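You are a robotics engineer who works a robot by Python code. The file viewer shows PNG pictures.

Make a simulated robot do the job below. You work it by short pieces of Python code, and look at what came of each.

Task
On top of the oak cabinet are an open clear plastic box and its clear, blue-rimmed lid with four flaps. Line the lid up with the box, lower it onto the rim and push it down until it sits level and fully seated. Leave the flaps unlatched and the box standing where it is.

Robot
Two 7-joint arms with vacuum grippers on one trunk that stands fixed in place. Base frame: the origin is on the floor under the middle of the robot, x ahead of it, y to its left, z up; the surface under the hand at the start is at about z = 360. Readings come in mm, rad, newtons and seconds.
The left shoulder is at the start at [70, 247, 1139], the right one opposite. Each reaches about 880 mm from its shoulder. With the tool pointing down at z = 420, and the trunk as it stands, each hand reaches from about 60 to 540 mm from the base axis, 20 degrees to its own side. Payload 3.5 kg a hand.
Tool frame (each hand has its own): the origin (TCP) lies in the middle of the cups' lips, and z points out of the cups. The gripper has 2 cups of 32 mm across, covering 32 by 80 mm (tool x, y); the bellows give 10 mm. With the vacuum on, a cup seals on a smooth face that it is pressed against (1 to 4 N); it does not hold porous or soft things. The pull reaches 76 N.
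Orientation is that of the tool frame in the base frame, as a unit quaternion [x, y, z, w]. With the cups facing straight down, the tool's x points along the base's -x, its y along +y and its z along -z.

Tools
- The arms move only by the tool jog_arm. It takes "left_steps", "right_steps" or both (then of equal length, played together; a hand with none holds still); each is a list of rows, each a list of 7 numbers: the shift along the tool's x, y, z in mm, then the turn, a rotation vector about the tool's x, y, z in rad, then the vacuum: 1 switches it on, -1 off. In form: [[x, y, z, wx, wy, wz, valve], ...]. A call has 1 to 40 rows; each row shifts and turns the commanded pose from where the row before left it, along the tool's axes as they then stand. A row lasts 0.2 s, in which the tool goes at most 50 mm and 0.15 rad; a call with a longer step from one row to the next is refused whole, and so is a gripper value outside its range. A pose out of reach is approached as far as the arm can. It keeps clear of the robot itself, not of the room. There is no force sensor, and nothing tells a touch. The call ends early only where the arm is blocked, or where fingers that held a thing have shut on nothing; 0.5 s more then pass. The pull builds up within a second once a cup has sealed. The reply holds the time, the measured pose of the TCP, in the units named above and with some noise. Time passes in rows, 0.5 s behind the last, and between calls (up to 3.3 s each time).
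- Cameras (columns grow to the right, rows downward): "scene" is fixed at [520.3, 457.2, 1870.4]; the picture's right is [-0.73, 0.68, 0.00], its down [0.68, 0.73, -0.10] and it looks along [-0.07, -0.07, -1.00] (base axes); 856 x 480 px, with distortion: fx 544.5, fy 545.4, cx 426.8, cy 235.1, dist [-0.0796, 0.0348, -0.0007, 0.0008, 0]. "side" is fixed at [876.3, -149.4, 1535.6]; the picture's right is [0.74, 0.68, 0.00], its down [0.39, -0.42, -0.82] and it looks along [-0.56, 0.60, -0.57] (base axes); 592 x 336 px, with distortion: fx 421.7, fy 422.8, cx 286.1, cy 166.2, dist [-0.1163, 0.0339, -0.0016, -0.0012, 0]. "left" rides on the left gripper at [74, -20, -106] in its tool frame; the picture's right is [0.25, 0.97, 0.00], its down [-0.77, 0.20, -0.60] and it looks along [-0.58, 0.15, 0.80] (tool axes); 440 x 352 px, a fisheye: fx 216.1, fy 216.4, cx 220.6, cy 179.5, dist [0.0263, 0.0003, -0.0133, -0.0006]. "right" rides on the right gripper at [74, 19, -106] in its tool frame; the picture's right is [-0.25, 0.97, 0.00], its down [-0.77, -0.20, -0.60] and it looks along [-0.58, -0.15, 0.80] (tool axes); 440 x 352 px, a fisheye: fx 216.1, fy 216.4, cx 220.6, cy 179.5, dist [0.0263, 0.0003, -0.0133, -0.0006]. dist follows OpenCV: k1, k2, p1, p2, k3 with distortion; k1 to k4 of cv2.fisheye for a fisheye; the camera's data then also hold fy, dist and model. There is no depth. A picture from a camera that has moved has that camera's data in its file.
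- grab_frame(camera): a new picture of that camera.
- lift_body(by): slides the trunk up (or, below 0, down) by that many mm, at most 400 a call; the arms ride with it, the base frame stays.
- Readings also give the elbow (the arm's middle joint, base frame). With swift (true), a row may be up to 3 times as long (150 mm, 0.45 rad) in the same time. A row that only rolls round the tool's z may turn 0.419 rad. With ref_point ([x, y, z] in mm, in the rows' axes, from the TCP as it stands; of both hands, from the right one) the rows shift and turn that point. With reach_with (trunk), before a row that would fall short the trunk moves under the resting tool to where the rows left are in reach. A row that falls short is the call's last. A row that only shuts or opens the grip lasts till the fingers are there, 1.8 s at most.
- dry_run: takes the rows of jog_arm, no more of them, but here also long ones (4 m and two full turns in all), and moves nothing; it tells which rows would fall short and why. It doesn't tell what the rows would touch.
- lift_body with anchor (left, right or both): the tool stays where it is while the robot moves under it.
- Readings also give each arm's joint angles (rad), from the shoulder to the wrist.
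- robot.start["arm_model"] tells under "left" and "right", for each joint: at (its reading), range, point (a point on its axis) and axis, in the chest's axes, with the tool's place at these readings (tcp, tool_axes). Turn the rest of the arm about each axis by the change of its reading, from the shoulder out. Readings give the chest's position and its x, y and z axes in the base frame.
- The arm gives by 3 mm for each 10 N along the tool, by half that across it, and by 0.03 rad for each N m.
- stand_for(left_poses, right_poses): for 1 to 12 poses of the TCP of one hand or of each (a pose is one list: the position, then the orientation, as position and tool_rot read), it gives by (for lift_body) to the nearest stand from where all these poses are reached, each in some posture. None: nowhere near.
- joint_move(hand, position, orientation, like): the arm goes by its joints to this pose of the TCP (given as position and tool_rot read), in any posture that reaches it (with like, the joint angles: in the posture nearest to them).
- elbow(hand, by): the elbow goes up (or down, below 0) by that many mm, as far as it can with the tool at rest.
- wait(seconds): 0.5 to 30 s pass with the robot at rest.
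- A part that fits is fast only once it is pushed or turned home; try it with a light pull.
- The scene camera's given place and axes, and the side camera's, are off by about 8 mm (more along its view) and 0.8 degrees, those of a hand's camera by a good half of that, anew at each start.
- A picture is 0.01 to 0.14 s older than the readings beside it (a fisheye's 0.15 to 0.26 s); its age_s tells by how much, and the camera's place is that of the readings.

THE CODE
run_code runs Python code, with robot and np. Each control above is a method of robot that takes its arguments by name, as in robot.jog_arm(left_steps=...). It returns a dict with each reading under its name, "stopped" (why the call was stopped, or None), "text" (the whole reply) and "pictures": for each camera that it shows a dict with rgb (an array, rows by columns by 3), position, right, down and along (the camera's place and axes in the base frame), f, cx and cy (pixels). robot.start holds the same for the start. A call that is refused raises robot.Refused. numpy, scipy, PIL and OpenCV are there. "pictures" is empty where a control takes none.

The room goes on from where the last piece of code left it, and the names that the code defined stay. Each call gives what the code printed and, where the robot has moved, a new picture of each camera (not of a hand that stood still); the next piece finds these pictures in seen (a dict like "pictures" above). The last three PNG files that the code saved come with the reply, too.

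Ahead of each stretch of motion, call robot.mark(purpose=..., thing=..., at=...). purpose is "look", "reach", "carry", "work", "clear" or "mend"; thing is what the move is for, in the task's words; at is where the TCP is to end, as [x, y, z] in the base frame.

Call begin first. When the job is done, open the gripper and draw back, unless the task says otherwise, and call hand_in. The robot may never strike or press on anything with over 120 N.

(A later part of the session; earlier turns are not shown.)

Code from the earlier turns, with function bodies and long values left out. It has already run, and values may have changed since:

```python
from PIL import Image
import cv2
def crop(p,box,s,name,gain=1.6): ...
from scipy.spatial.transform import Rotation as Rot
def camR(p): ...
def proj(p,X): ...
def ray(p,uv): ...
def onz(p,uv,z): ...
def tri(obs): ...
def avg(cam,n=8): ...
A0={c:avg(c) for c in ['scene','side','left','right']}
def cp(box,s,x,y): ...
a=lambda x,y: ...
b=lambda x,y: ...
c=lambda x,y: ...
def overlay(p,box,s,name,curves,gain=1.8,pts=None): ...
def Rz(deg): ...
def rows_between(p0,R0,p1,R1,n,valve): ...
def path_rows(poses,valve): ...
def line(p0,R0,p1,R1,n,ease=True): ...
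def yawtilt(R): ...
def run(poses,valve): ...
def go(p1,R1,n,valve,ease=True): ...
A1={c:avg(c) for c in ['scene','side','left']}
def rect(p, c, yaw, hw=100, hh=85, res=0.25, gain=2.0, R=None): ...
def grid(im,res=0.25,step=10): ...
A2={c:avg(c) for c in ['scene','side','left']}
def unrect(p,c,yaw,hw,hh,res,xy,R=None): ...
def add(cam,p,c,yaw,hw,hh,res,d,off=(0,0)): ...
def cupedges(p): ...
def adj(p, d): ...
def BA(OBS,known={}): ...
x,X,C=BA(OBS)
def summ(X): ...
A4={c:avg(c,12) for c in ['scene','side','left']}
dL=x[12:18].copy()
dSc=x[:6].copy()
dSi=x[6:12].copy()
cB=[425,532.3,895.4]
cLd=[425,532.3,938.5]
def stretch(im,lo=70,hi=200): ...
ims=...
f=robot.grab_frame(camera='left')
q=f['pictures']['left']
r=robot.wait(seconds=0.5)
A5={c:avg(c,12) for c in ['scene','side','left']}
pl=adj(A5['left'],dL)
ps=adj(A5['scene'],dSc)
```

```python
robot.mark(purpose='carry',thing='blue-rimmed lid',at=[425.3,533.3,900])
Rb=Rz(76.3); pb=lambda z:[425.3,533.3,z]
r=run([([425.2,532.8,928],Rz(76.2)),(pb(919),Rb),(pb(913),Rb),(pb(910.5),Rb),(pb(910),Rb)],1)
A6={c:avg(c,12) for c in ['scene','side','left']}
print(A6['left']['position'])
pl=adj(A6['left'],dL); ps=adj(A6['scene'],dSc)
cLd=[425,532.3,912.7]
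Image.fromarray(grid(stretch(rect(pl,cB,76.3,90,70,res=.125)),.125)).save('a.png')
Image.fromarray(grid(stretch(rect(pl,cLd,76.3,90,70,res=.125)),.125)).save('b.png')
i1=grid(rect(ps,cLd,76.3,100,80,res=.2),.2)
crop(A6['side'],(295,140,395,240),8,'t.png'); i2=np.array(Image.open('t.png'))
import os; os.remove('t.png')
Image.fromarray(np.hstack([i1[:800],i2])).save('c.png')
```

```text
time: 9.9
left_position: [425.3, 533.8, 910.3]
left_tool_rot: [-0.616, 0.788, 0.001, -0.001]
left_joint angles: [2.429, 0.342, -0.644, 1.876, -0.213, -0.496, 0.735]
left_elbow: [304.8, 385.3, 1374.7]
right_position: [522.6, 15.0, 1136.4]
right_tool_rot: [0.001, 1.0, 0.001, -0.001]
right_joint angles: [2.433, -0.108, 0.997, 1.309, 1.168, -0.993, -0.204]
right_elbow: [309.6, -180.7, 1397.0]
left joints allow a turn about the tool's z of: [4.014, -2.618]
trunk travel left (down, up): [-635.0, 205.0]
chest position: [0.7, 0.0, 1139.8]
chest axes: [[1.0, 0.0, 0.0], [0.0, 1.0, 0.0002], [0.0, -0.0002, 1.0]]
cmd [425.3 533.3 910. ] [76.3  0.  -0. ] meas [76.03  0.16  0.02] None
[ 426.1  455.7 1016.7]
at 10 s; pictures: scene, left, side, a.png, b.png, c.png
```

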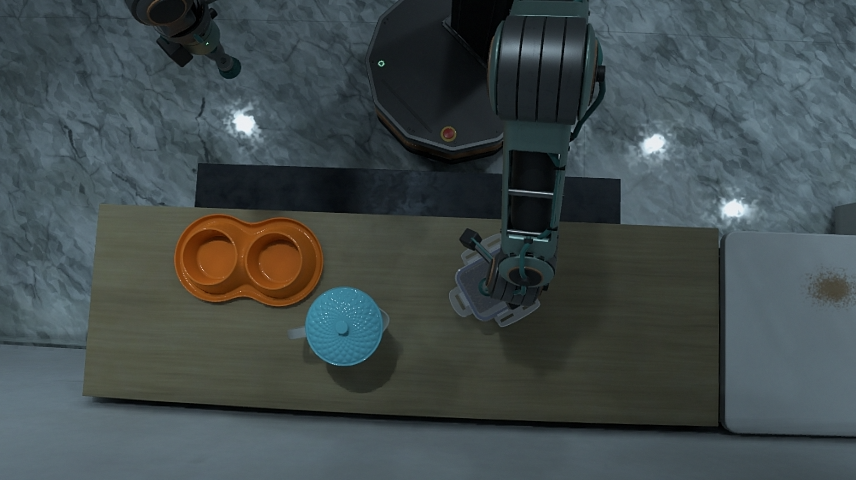

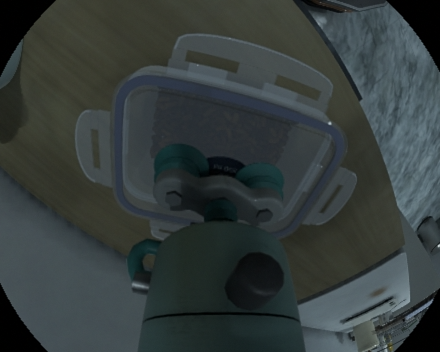

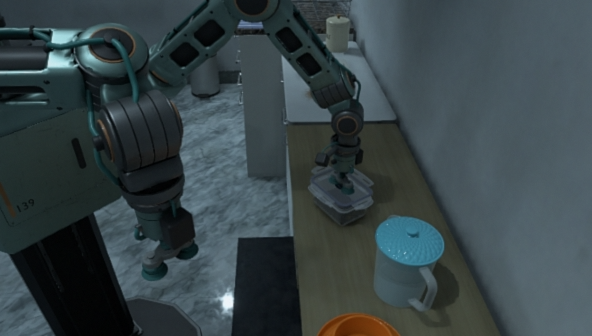

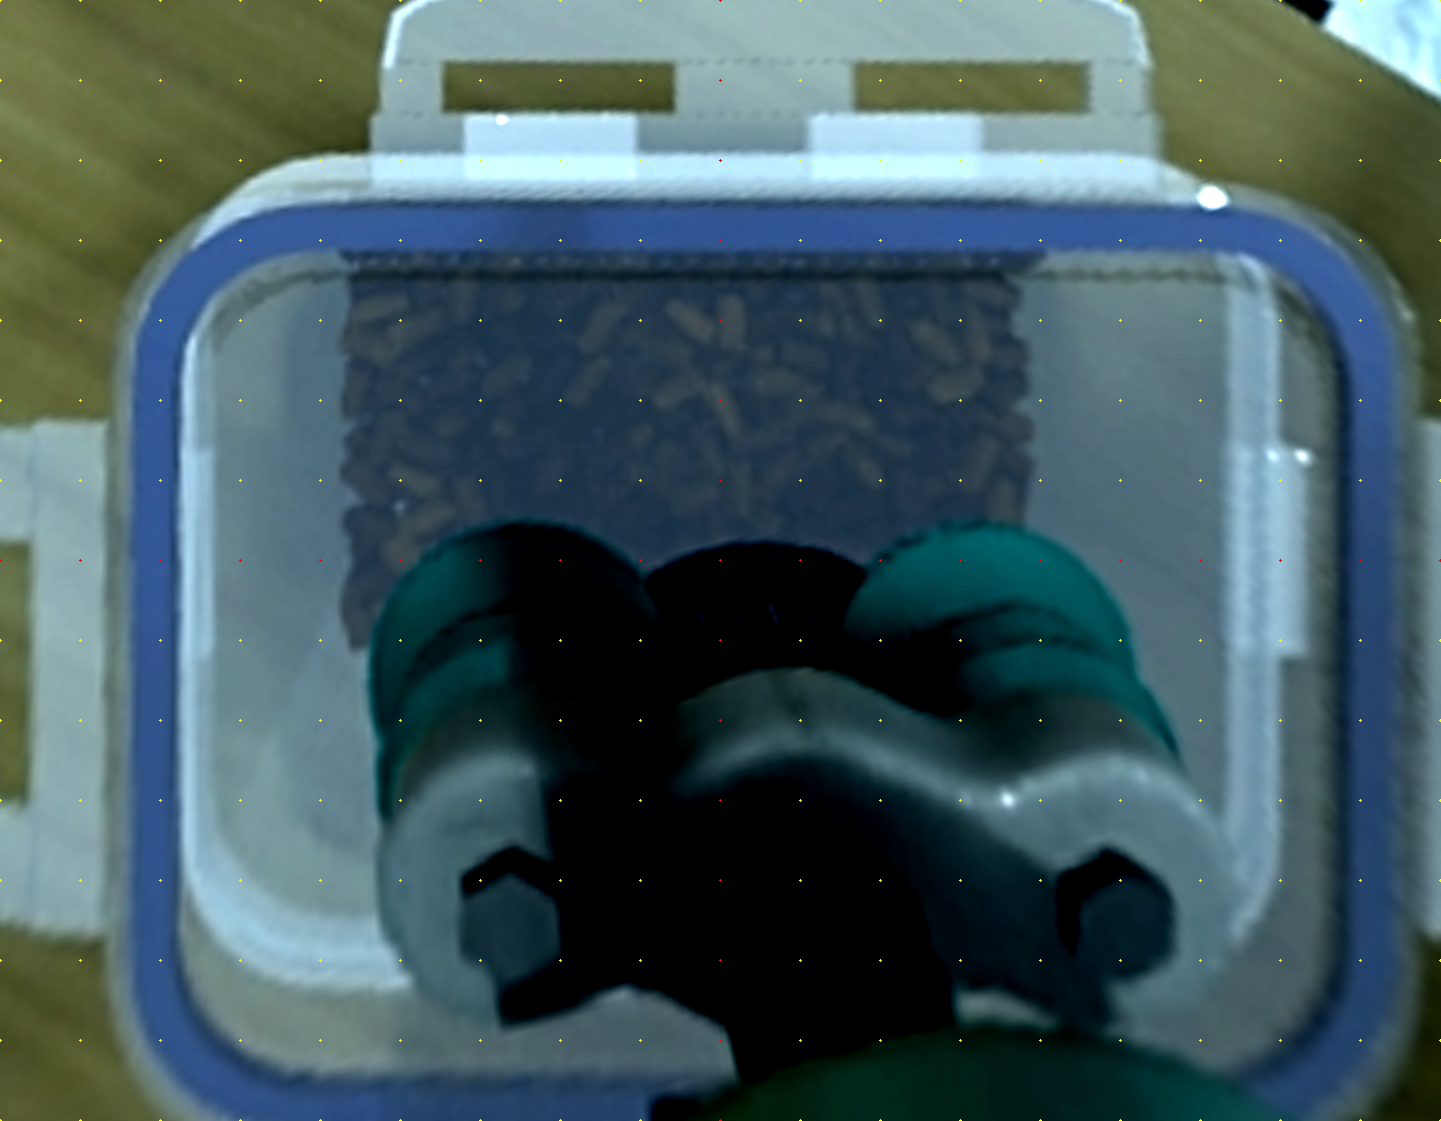

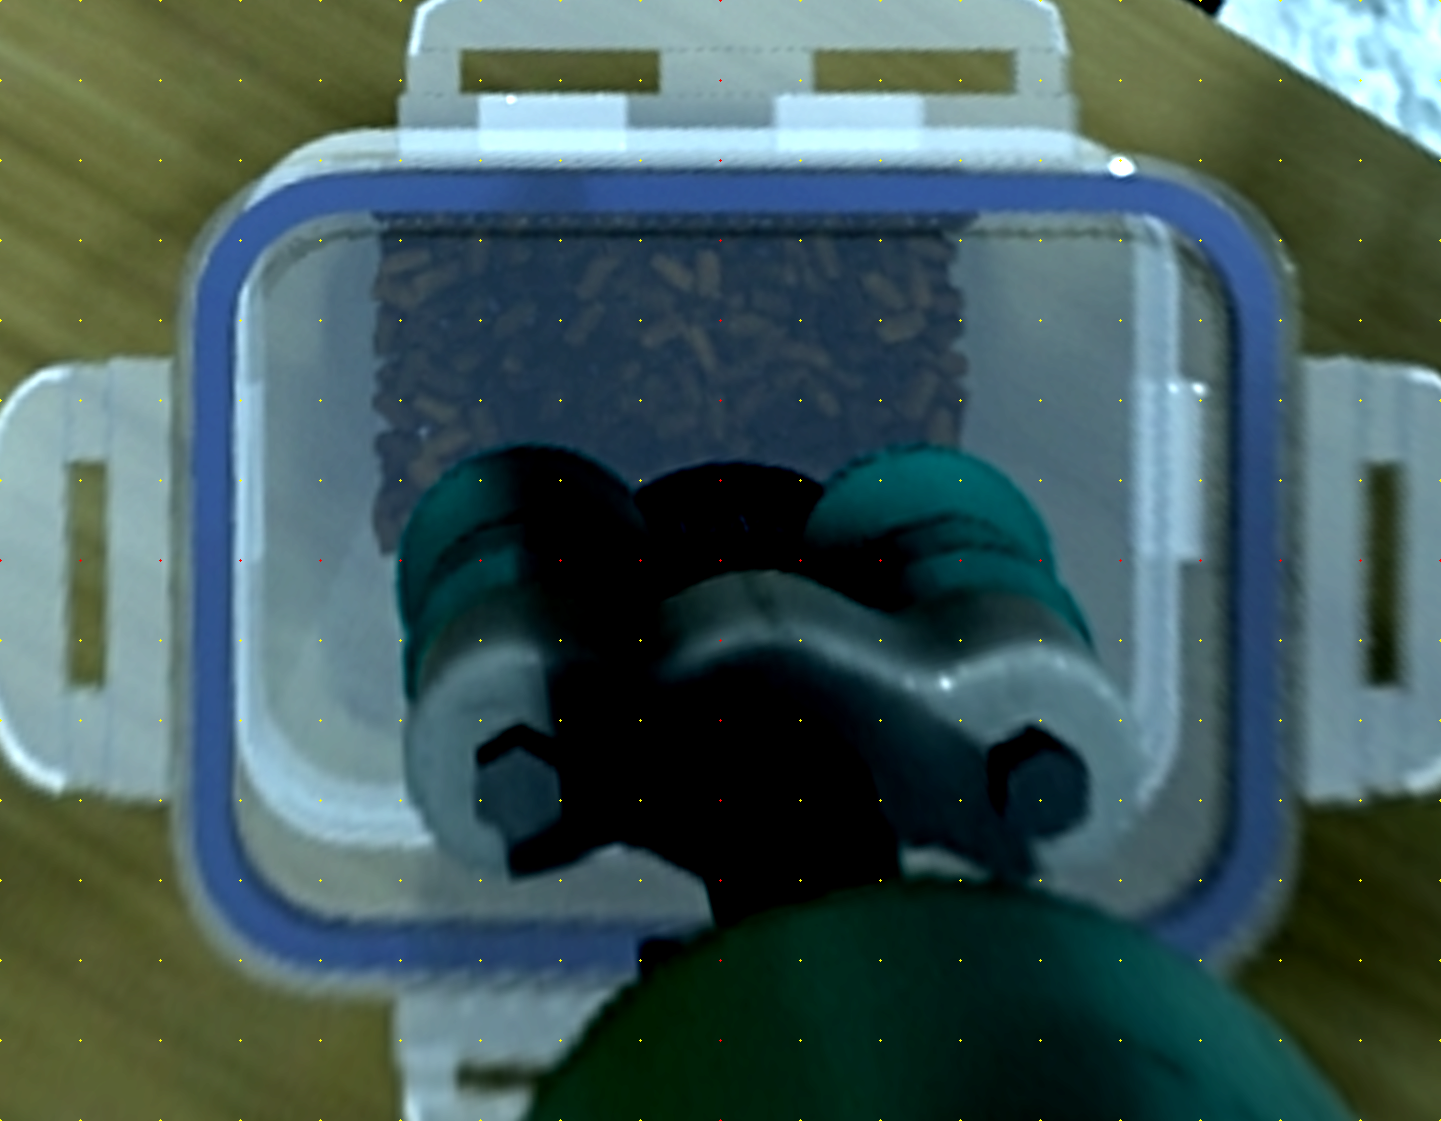

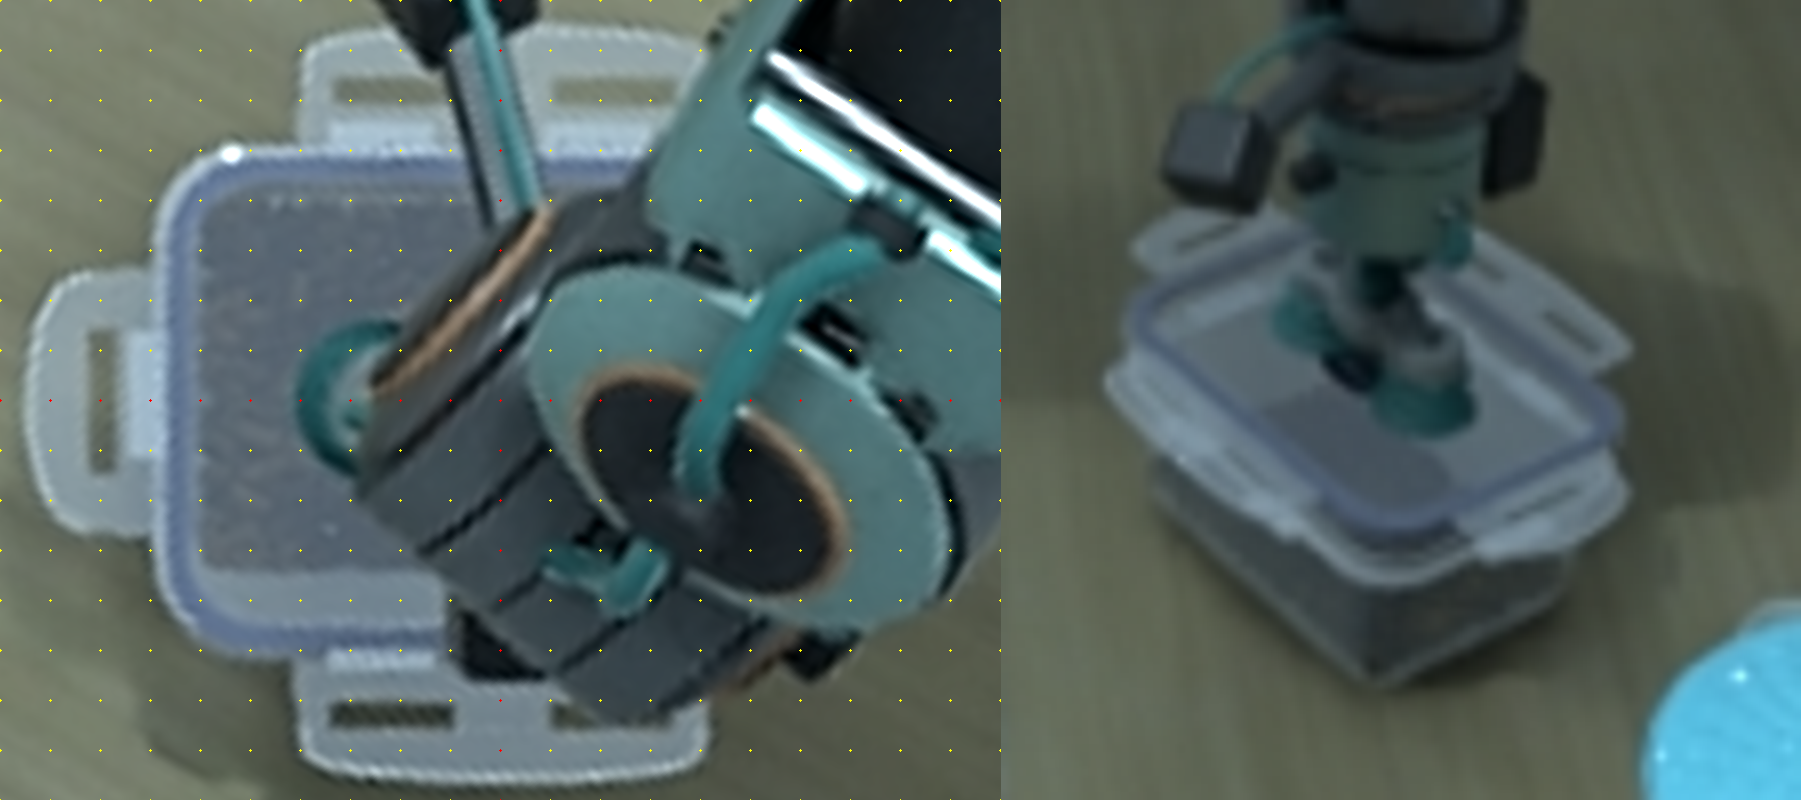

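```python
robot.mark(purpose='carry',thing='blue-rimmed lid',at=[425.9,532.3,896])
Rb=Rz(76.5); pb=lambda z:[425.9,532.3,z]
r=run([(pb(z),Rb) for z in (908,905,902,899.5,897.5,896.3,896)],1)
def look(zl):
    A={c:avg(c,12) for c in ['scene','side','left']}
    print(A['left']['position'])
    pl=adj(A['left'],dL); ps=adj(A['scene'],dSc)
    cLd=[425,532.3,zl]
    Image.fromarray(grid(stretch(rect(pl,cB,76.3,90,70,res=.125),50,200),.125)).save('a.png')
    Image.fromarray(grid(stretch(rect(pl,cLd,76.3,90,70,res=.125),50,200),.125)).save('b.png')
    i1=grid(rect(ps,cLd,76.3,100,80,res=.2),.2)
    crop(A['side'],(295,140,395,240),8,'t.png'); i2=np.array(Image.open('t.png')); os.remove('t.png')
    Image.fromarray(np.hstack([i1[:800],i2])).save('c.png'); return A
A7=look(903)
```

```text
time: 11.4
left_position: [425.0, 532.4, 900.5]
left_tool_rot: [-0.62, 0.785, 0.001, 0.002]
left_joint angles: [2.405, 0.354, -0.63, 1.871, -0.211, -0.475, 0.745]
left_elbow: [308.6, 385.4, 1368.7]
right_position: [522.7, 14.3, 1135.0]
right_tool_rot: [0.0, 1.0, 0.001, -0.001]
right_joint angles: [2.431, -0.108, 0.997, 1.311, 1.168, -0.993, -0.204]
right_elbow: [309.6, -180.7, 1397.0]
left joints allow a turn about the tool's z of: [4.014, -2.618]
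trunk travel left (down, up): [-635.0, 205.0]
chest position: [-1.1, -1.7, 1140.6]
chest axes: [[1.0, 0.0001, 0.0009], [-0.0001, 1.0, 0.0011], [-0.0009, -0.0011, 1.0]]
cmd [425.9 532.3 896. ] [76.5  0.  -0. ] meas [76.6  -0.11  0.23] None
[ 428.3  454.8 1006.1]
at 11 s; pictures: scene, left, side, a.png, b.png, c.png
```

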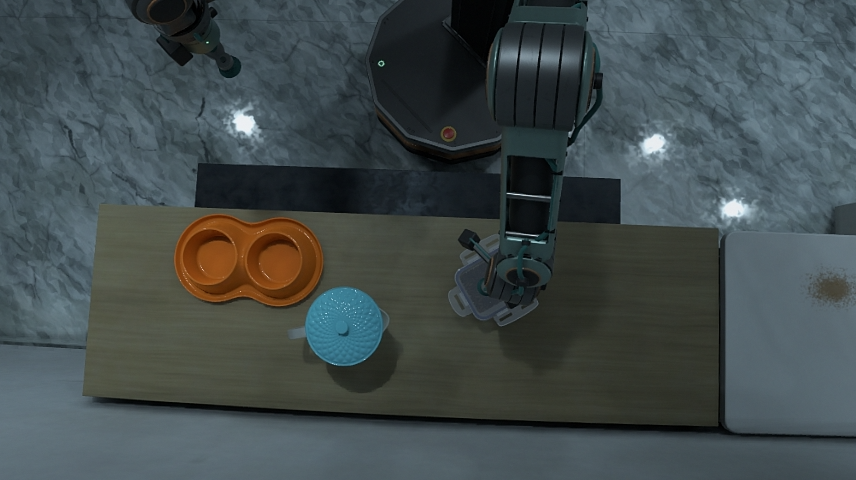

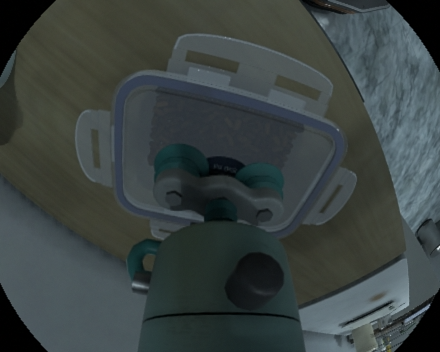

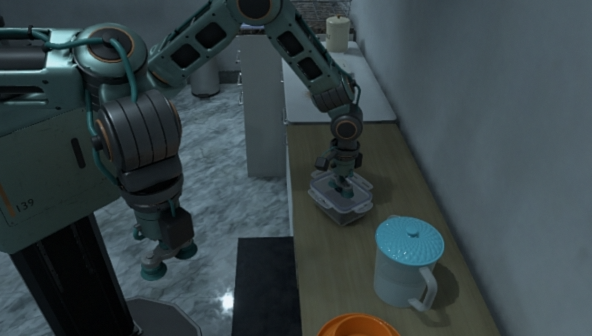

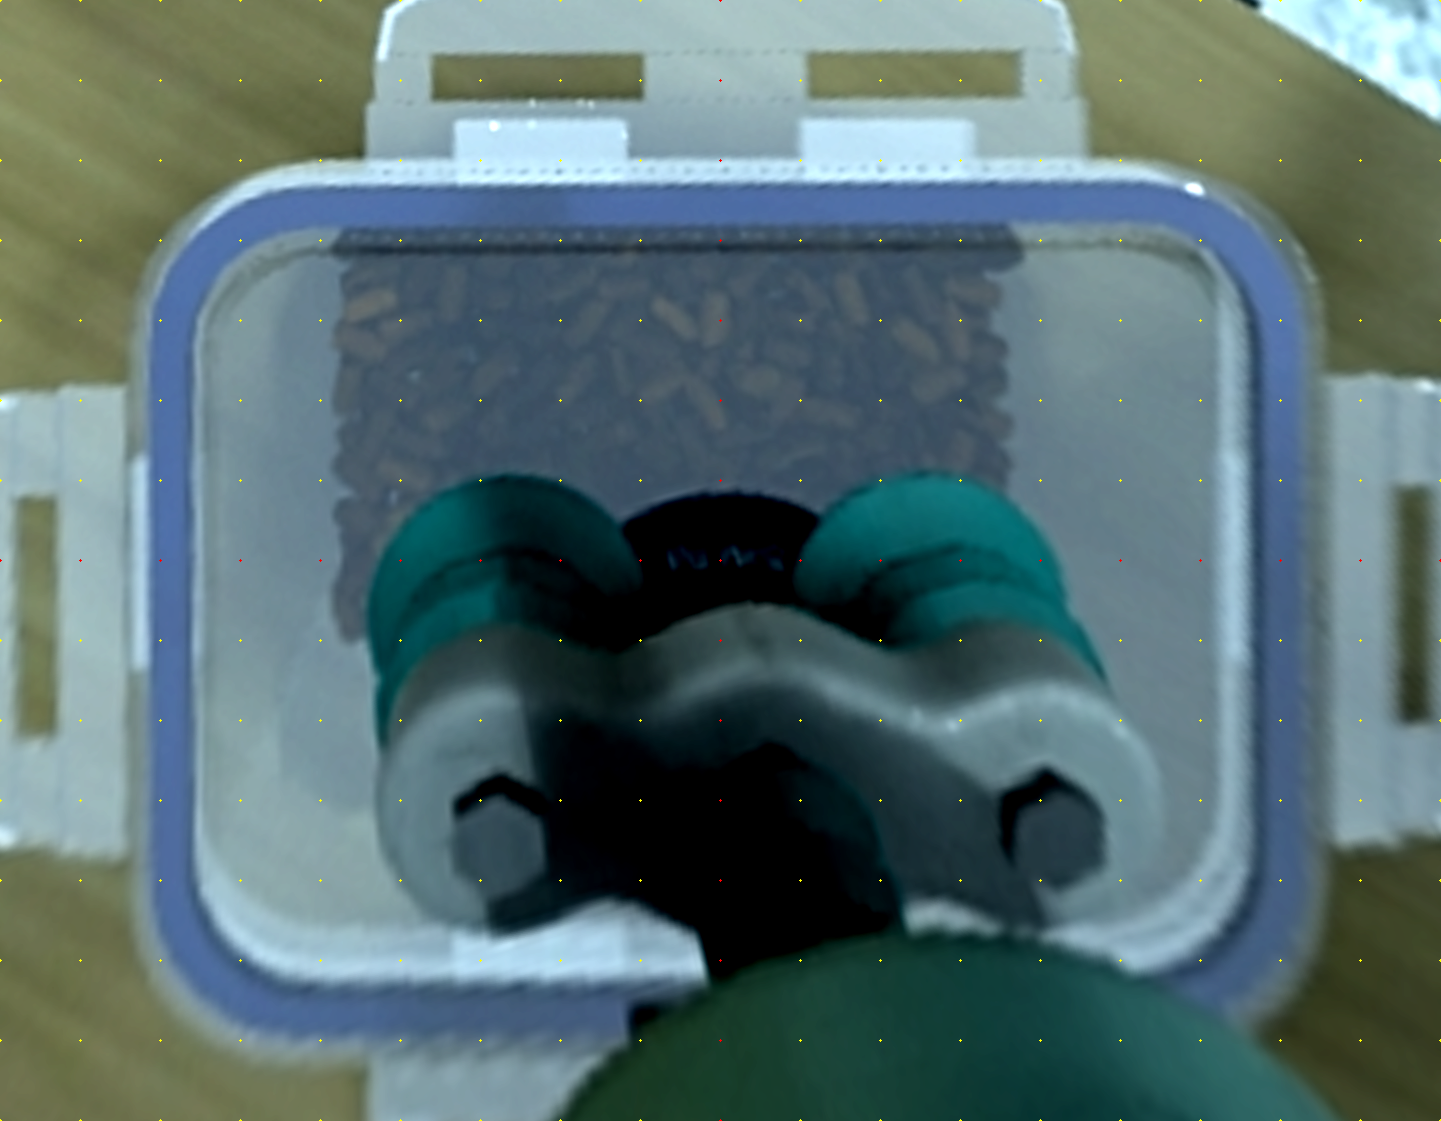

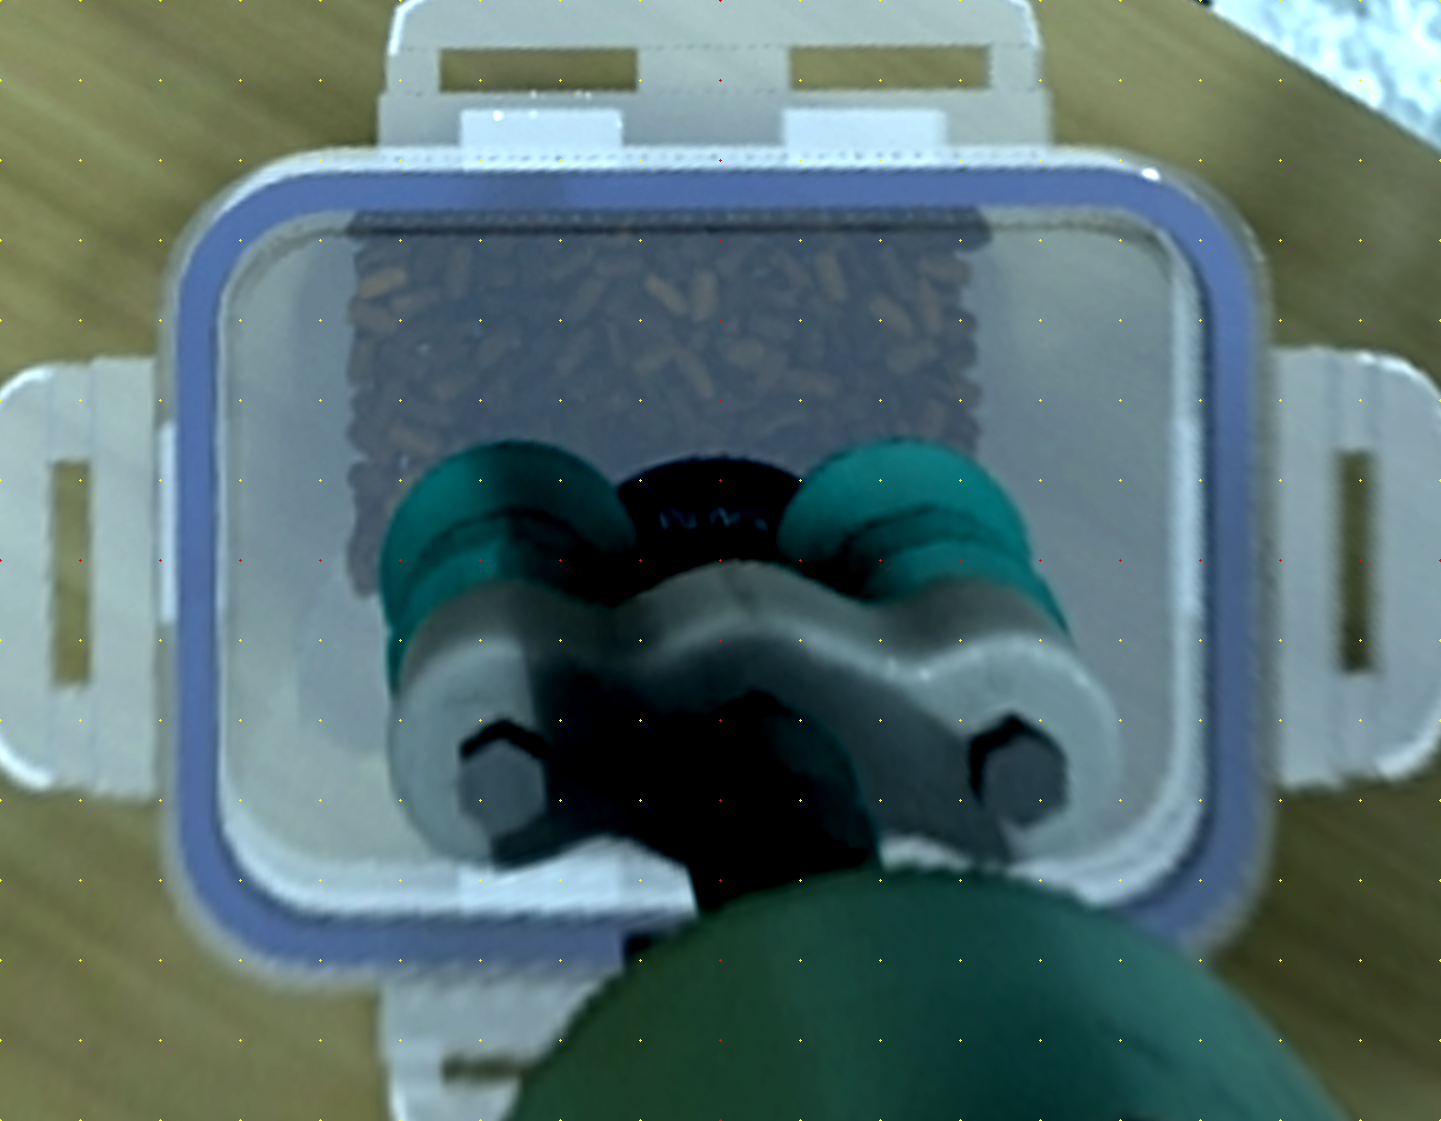

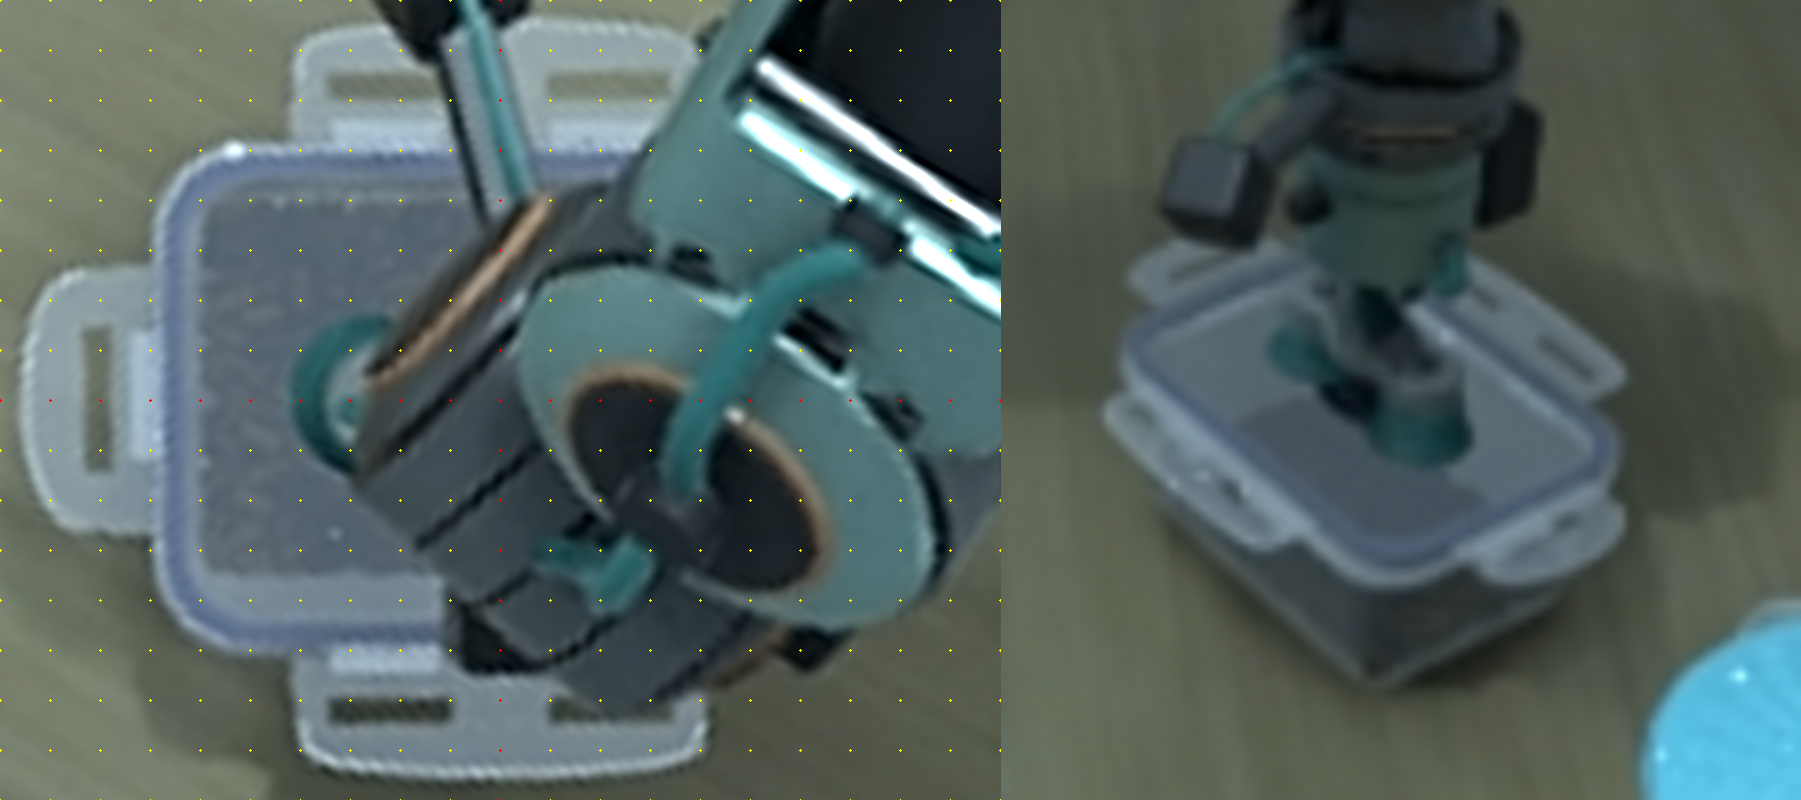

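```python
robot.mark(purpose='work',thing='blue-rimmed lid',at=[425.9,532.3,897])
r=run([(pb(z),Rb) for z in (894,892,890,888,887,887)],1)
A8=look(903)
```

```text
time: 12.7
left_position: [425.6, 531.4, 898.3]
left_tool_rot: [-0.62, 0.785, 0.001, 0.002]
left_joint angles: [2.396, 0.361, -0.627, 1.864, -0.209, -0.471, 0.744]
left_elbow: [310.3, 388.5, 1365.8]
right_position: [520.6, 12.4, 1136.0]
right_tool_rot: [0.0, 1.0, 0.001, 0.001]
right_joint angles: [2.431, -0.108, 0.997, 1.311, 1.168, -0.993, -0.204]
right_elbow: [313.5, -183.5, 1396.2]
left joints allow a turn about the tool's z of: [4.014, -2.618]
trunk travel left (down, up): [-635.0, 205.0]
chest position: [-2.1, -1.8, 1140.7]
chest axes: [[1.0, -0.0001, 0.0021], [0.0001, 1.0, 0.0027], [-0.0021, -0.0027, 1.0]]
cmd [425.9 532.3 887. ] [76.5  0.  -0. ] meas [76.6  -0.11  0.23] None
[ 427.2  454.1 1003.6]
at 13 s; pictures: scene, side, a.png, b.png, c.png
```

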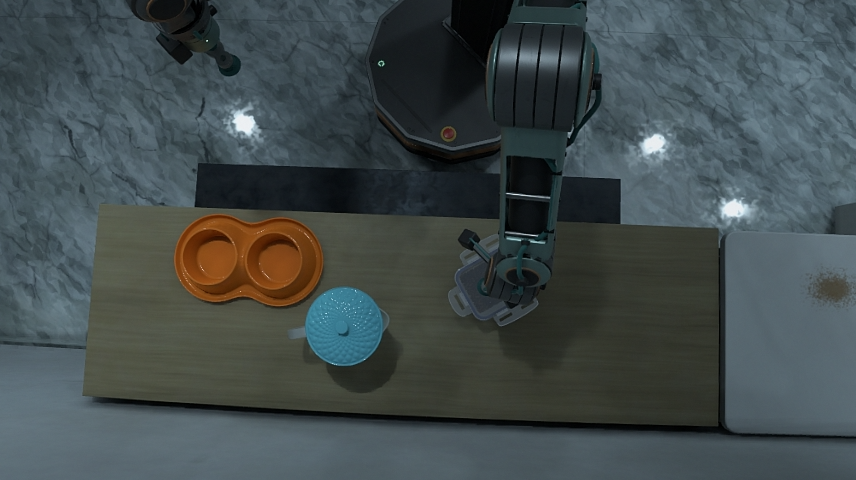

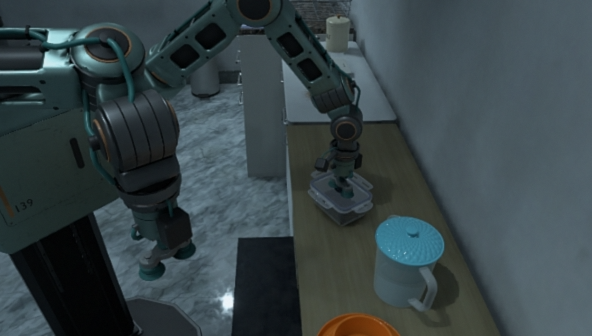

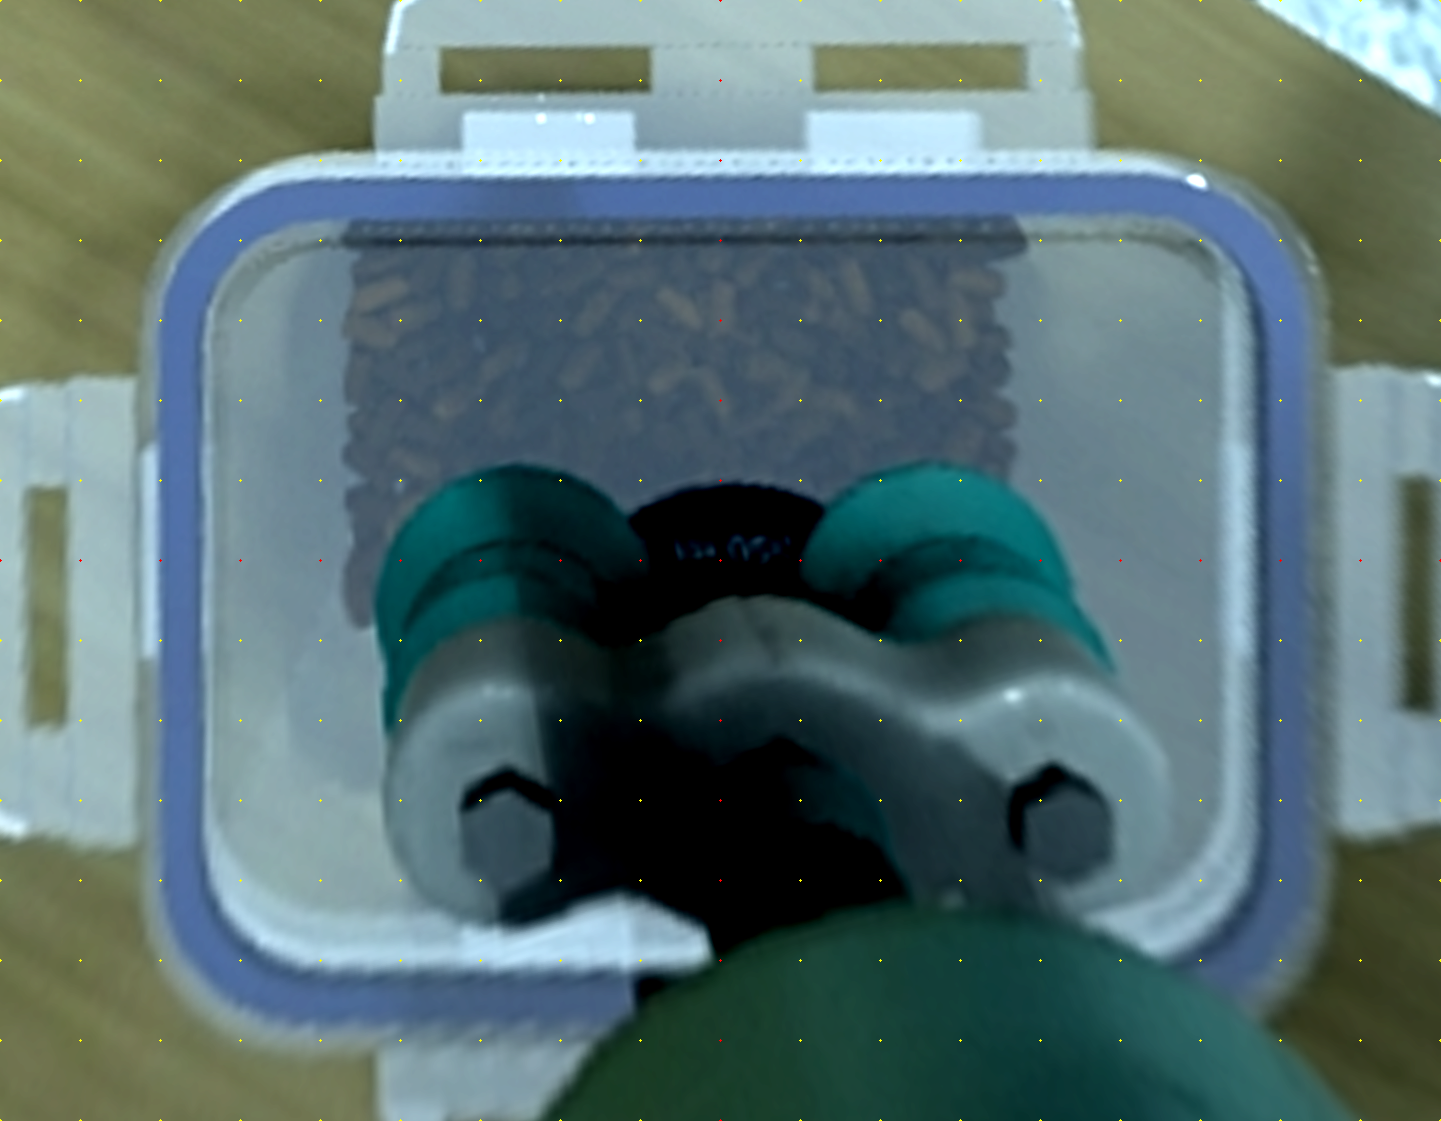

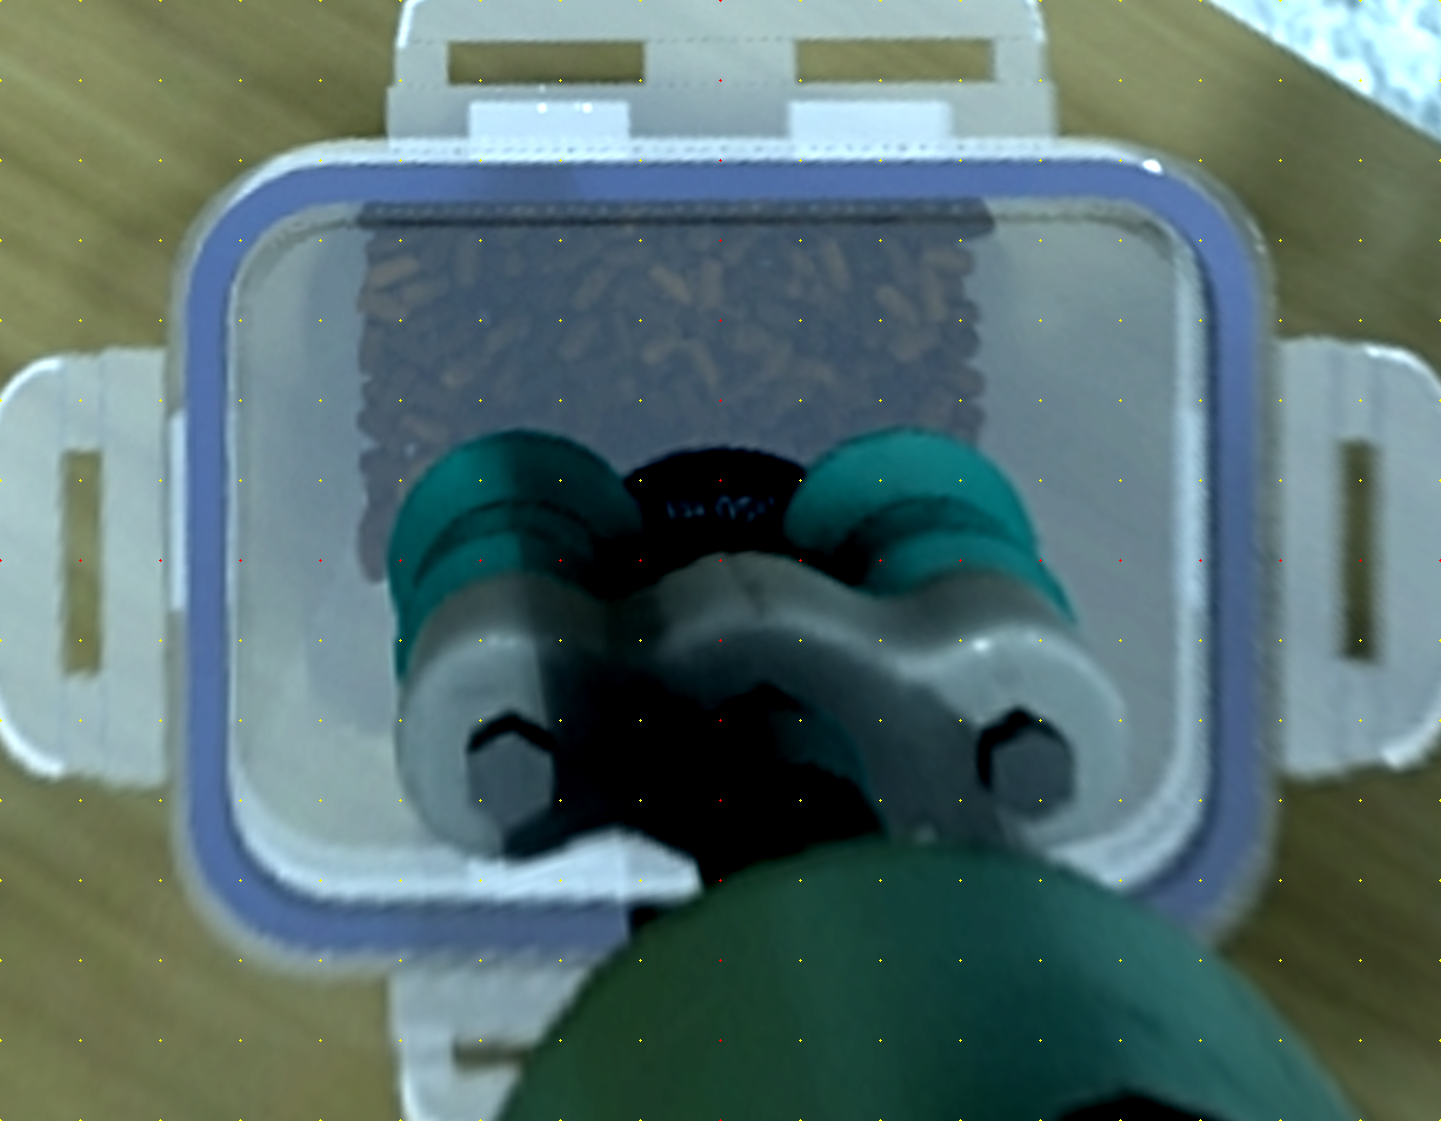

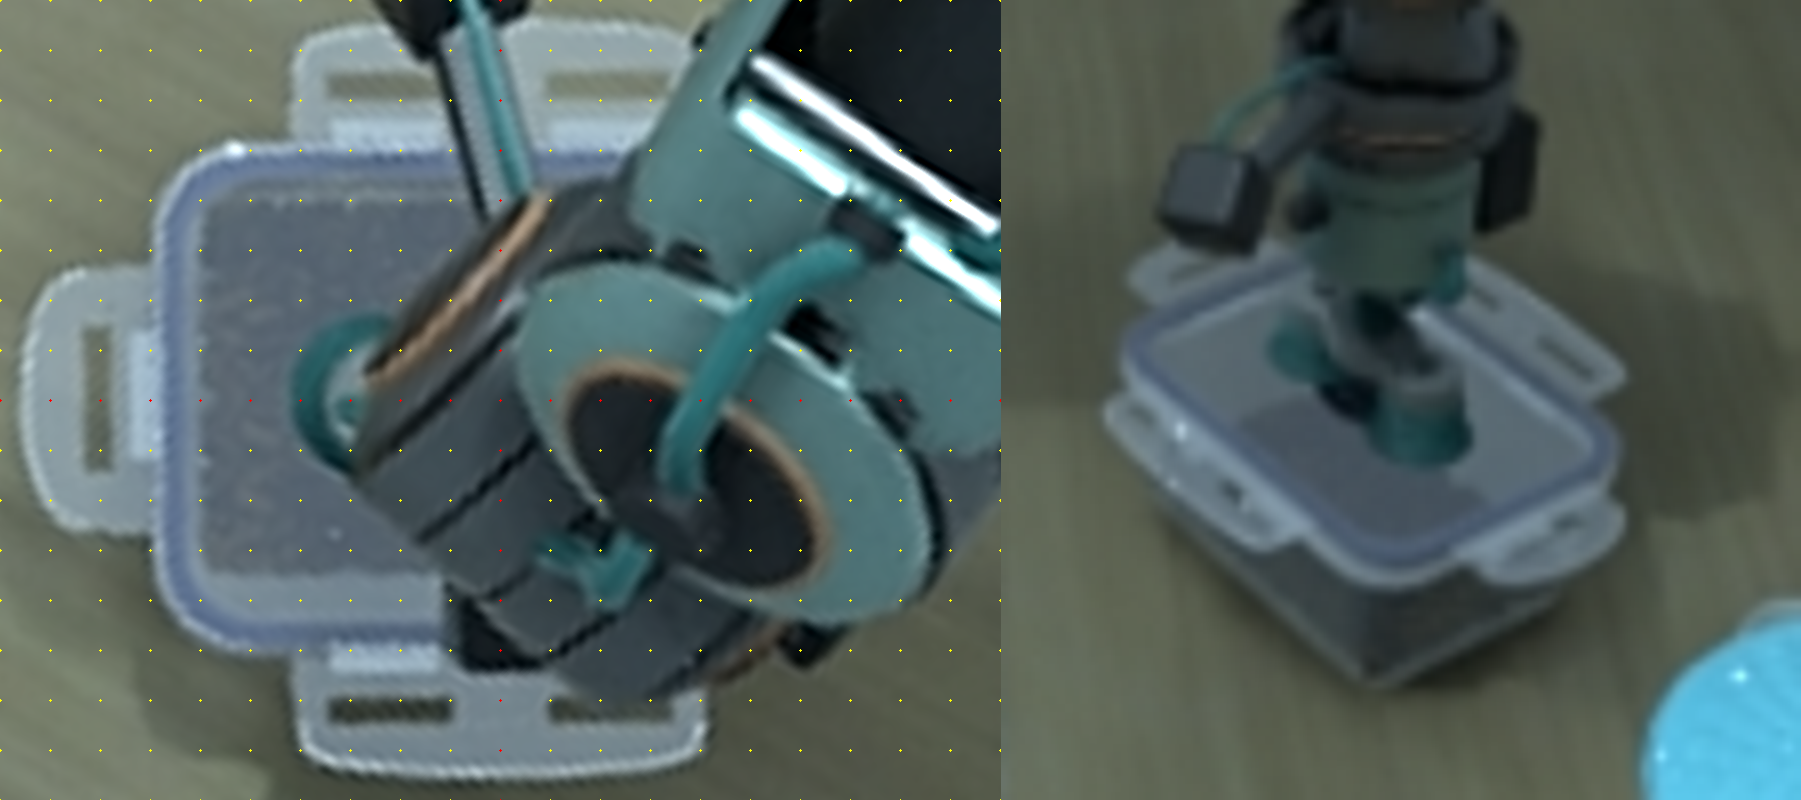

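```python
def tile(p,box,s,gain=2.0,lo=30,hi=220):
    im=np.asarray(p['rgb'],np.float32)[box[1]:box[3],box[0]:box[2]]*gain
    im=cv2.resize(im,None,fx=s,fy=s,interpolation=cv2.INTER_LANCZOS4); return stretch(im,lo,hi)
bx=(305,180,380,230)
ims=[tile(A['side'],bx,10) for A in (A1,A5,A6,A8)]
Image.fromarray(np.vstack([np.hstack(ims[:2]),np.hstack(ims[2:])])).save('a.png')
Image.fromarray(tile(A1['left'],(100,10,225,132),10)).save('b.png')
ims=[tile(A['left'],(100,130,190,240),7,2,60,190) for A in (A5,A6,A8)]; ims2=[tile(A['left'],(275,100,365,230),7,2,60,190) for A in (A5,A6,A8)]
Image.fromarray(np.vstack([np.hstack(ims),np.hstack(ims2)])).save('c.png')
print(tri([(adj(A0['scene'],dSc),(718.3,228.5)),(adj(A0['side'],dSi),(287,124.5))]))
print(tri([(adj(A0['scene'],dSc),(718,426)),(adj(A0['side'],dSi),(396.5,123.7)),(adj(A2['left'],dL),(378.5,231)),(adj(A0['left'],dL),(410,118.7))]))
```

```text
(array([ 44.2731, 754.297 , 844.5515]), [array([-0.1,  0.4]), array([-0.2, -0.1])])
(array([ 305.7951, 1017.3547,  842.3329]), [array([0. , 0.6]), array([-0.5, -0.7]), array([-2.1,  0.6]), array([-0.2, -0.8])])
at 13 s; pictures: a.png, b.png, c.png
```

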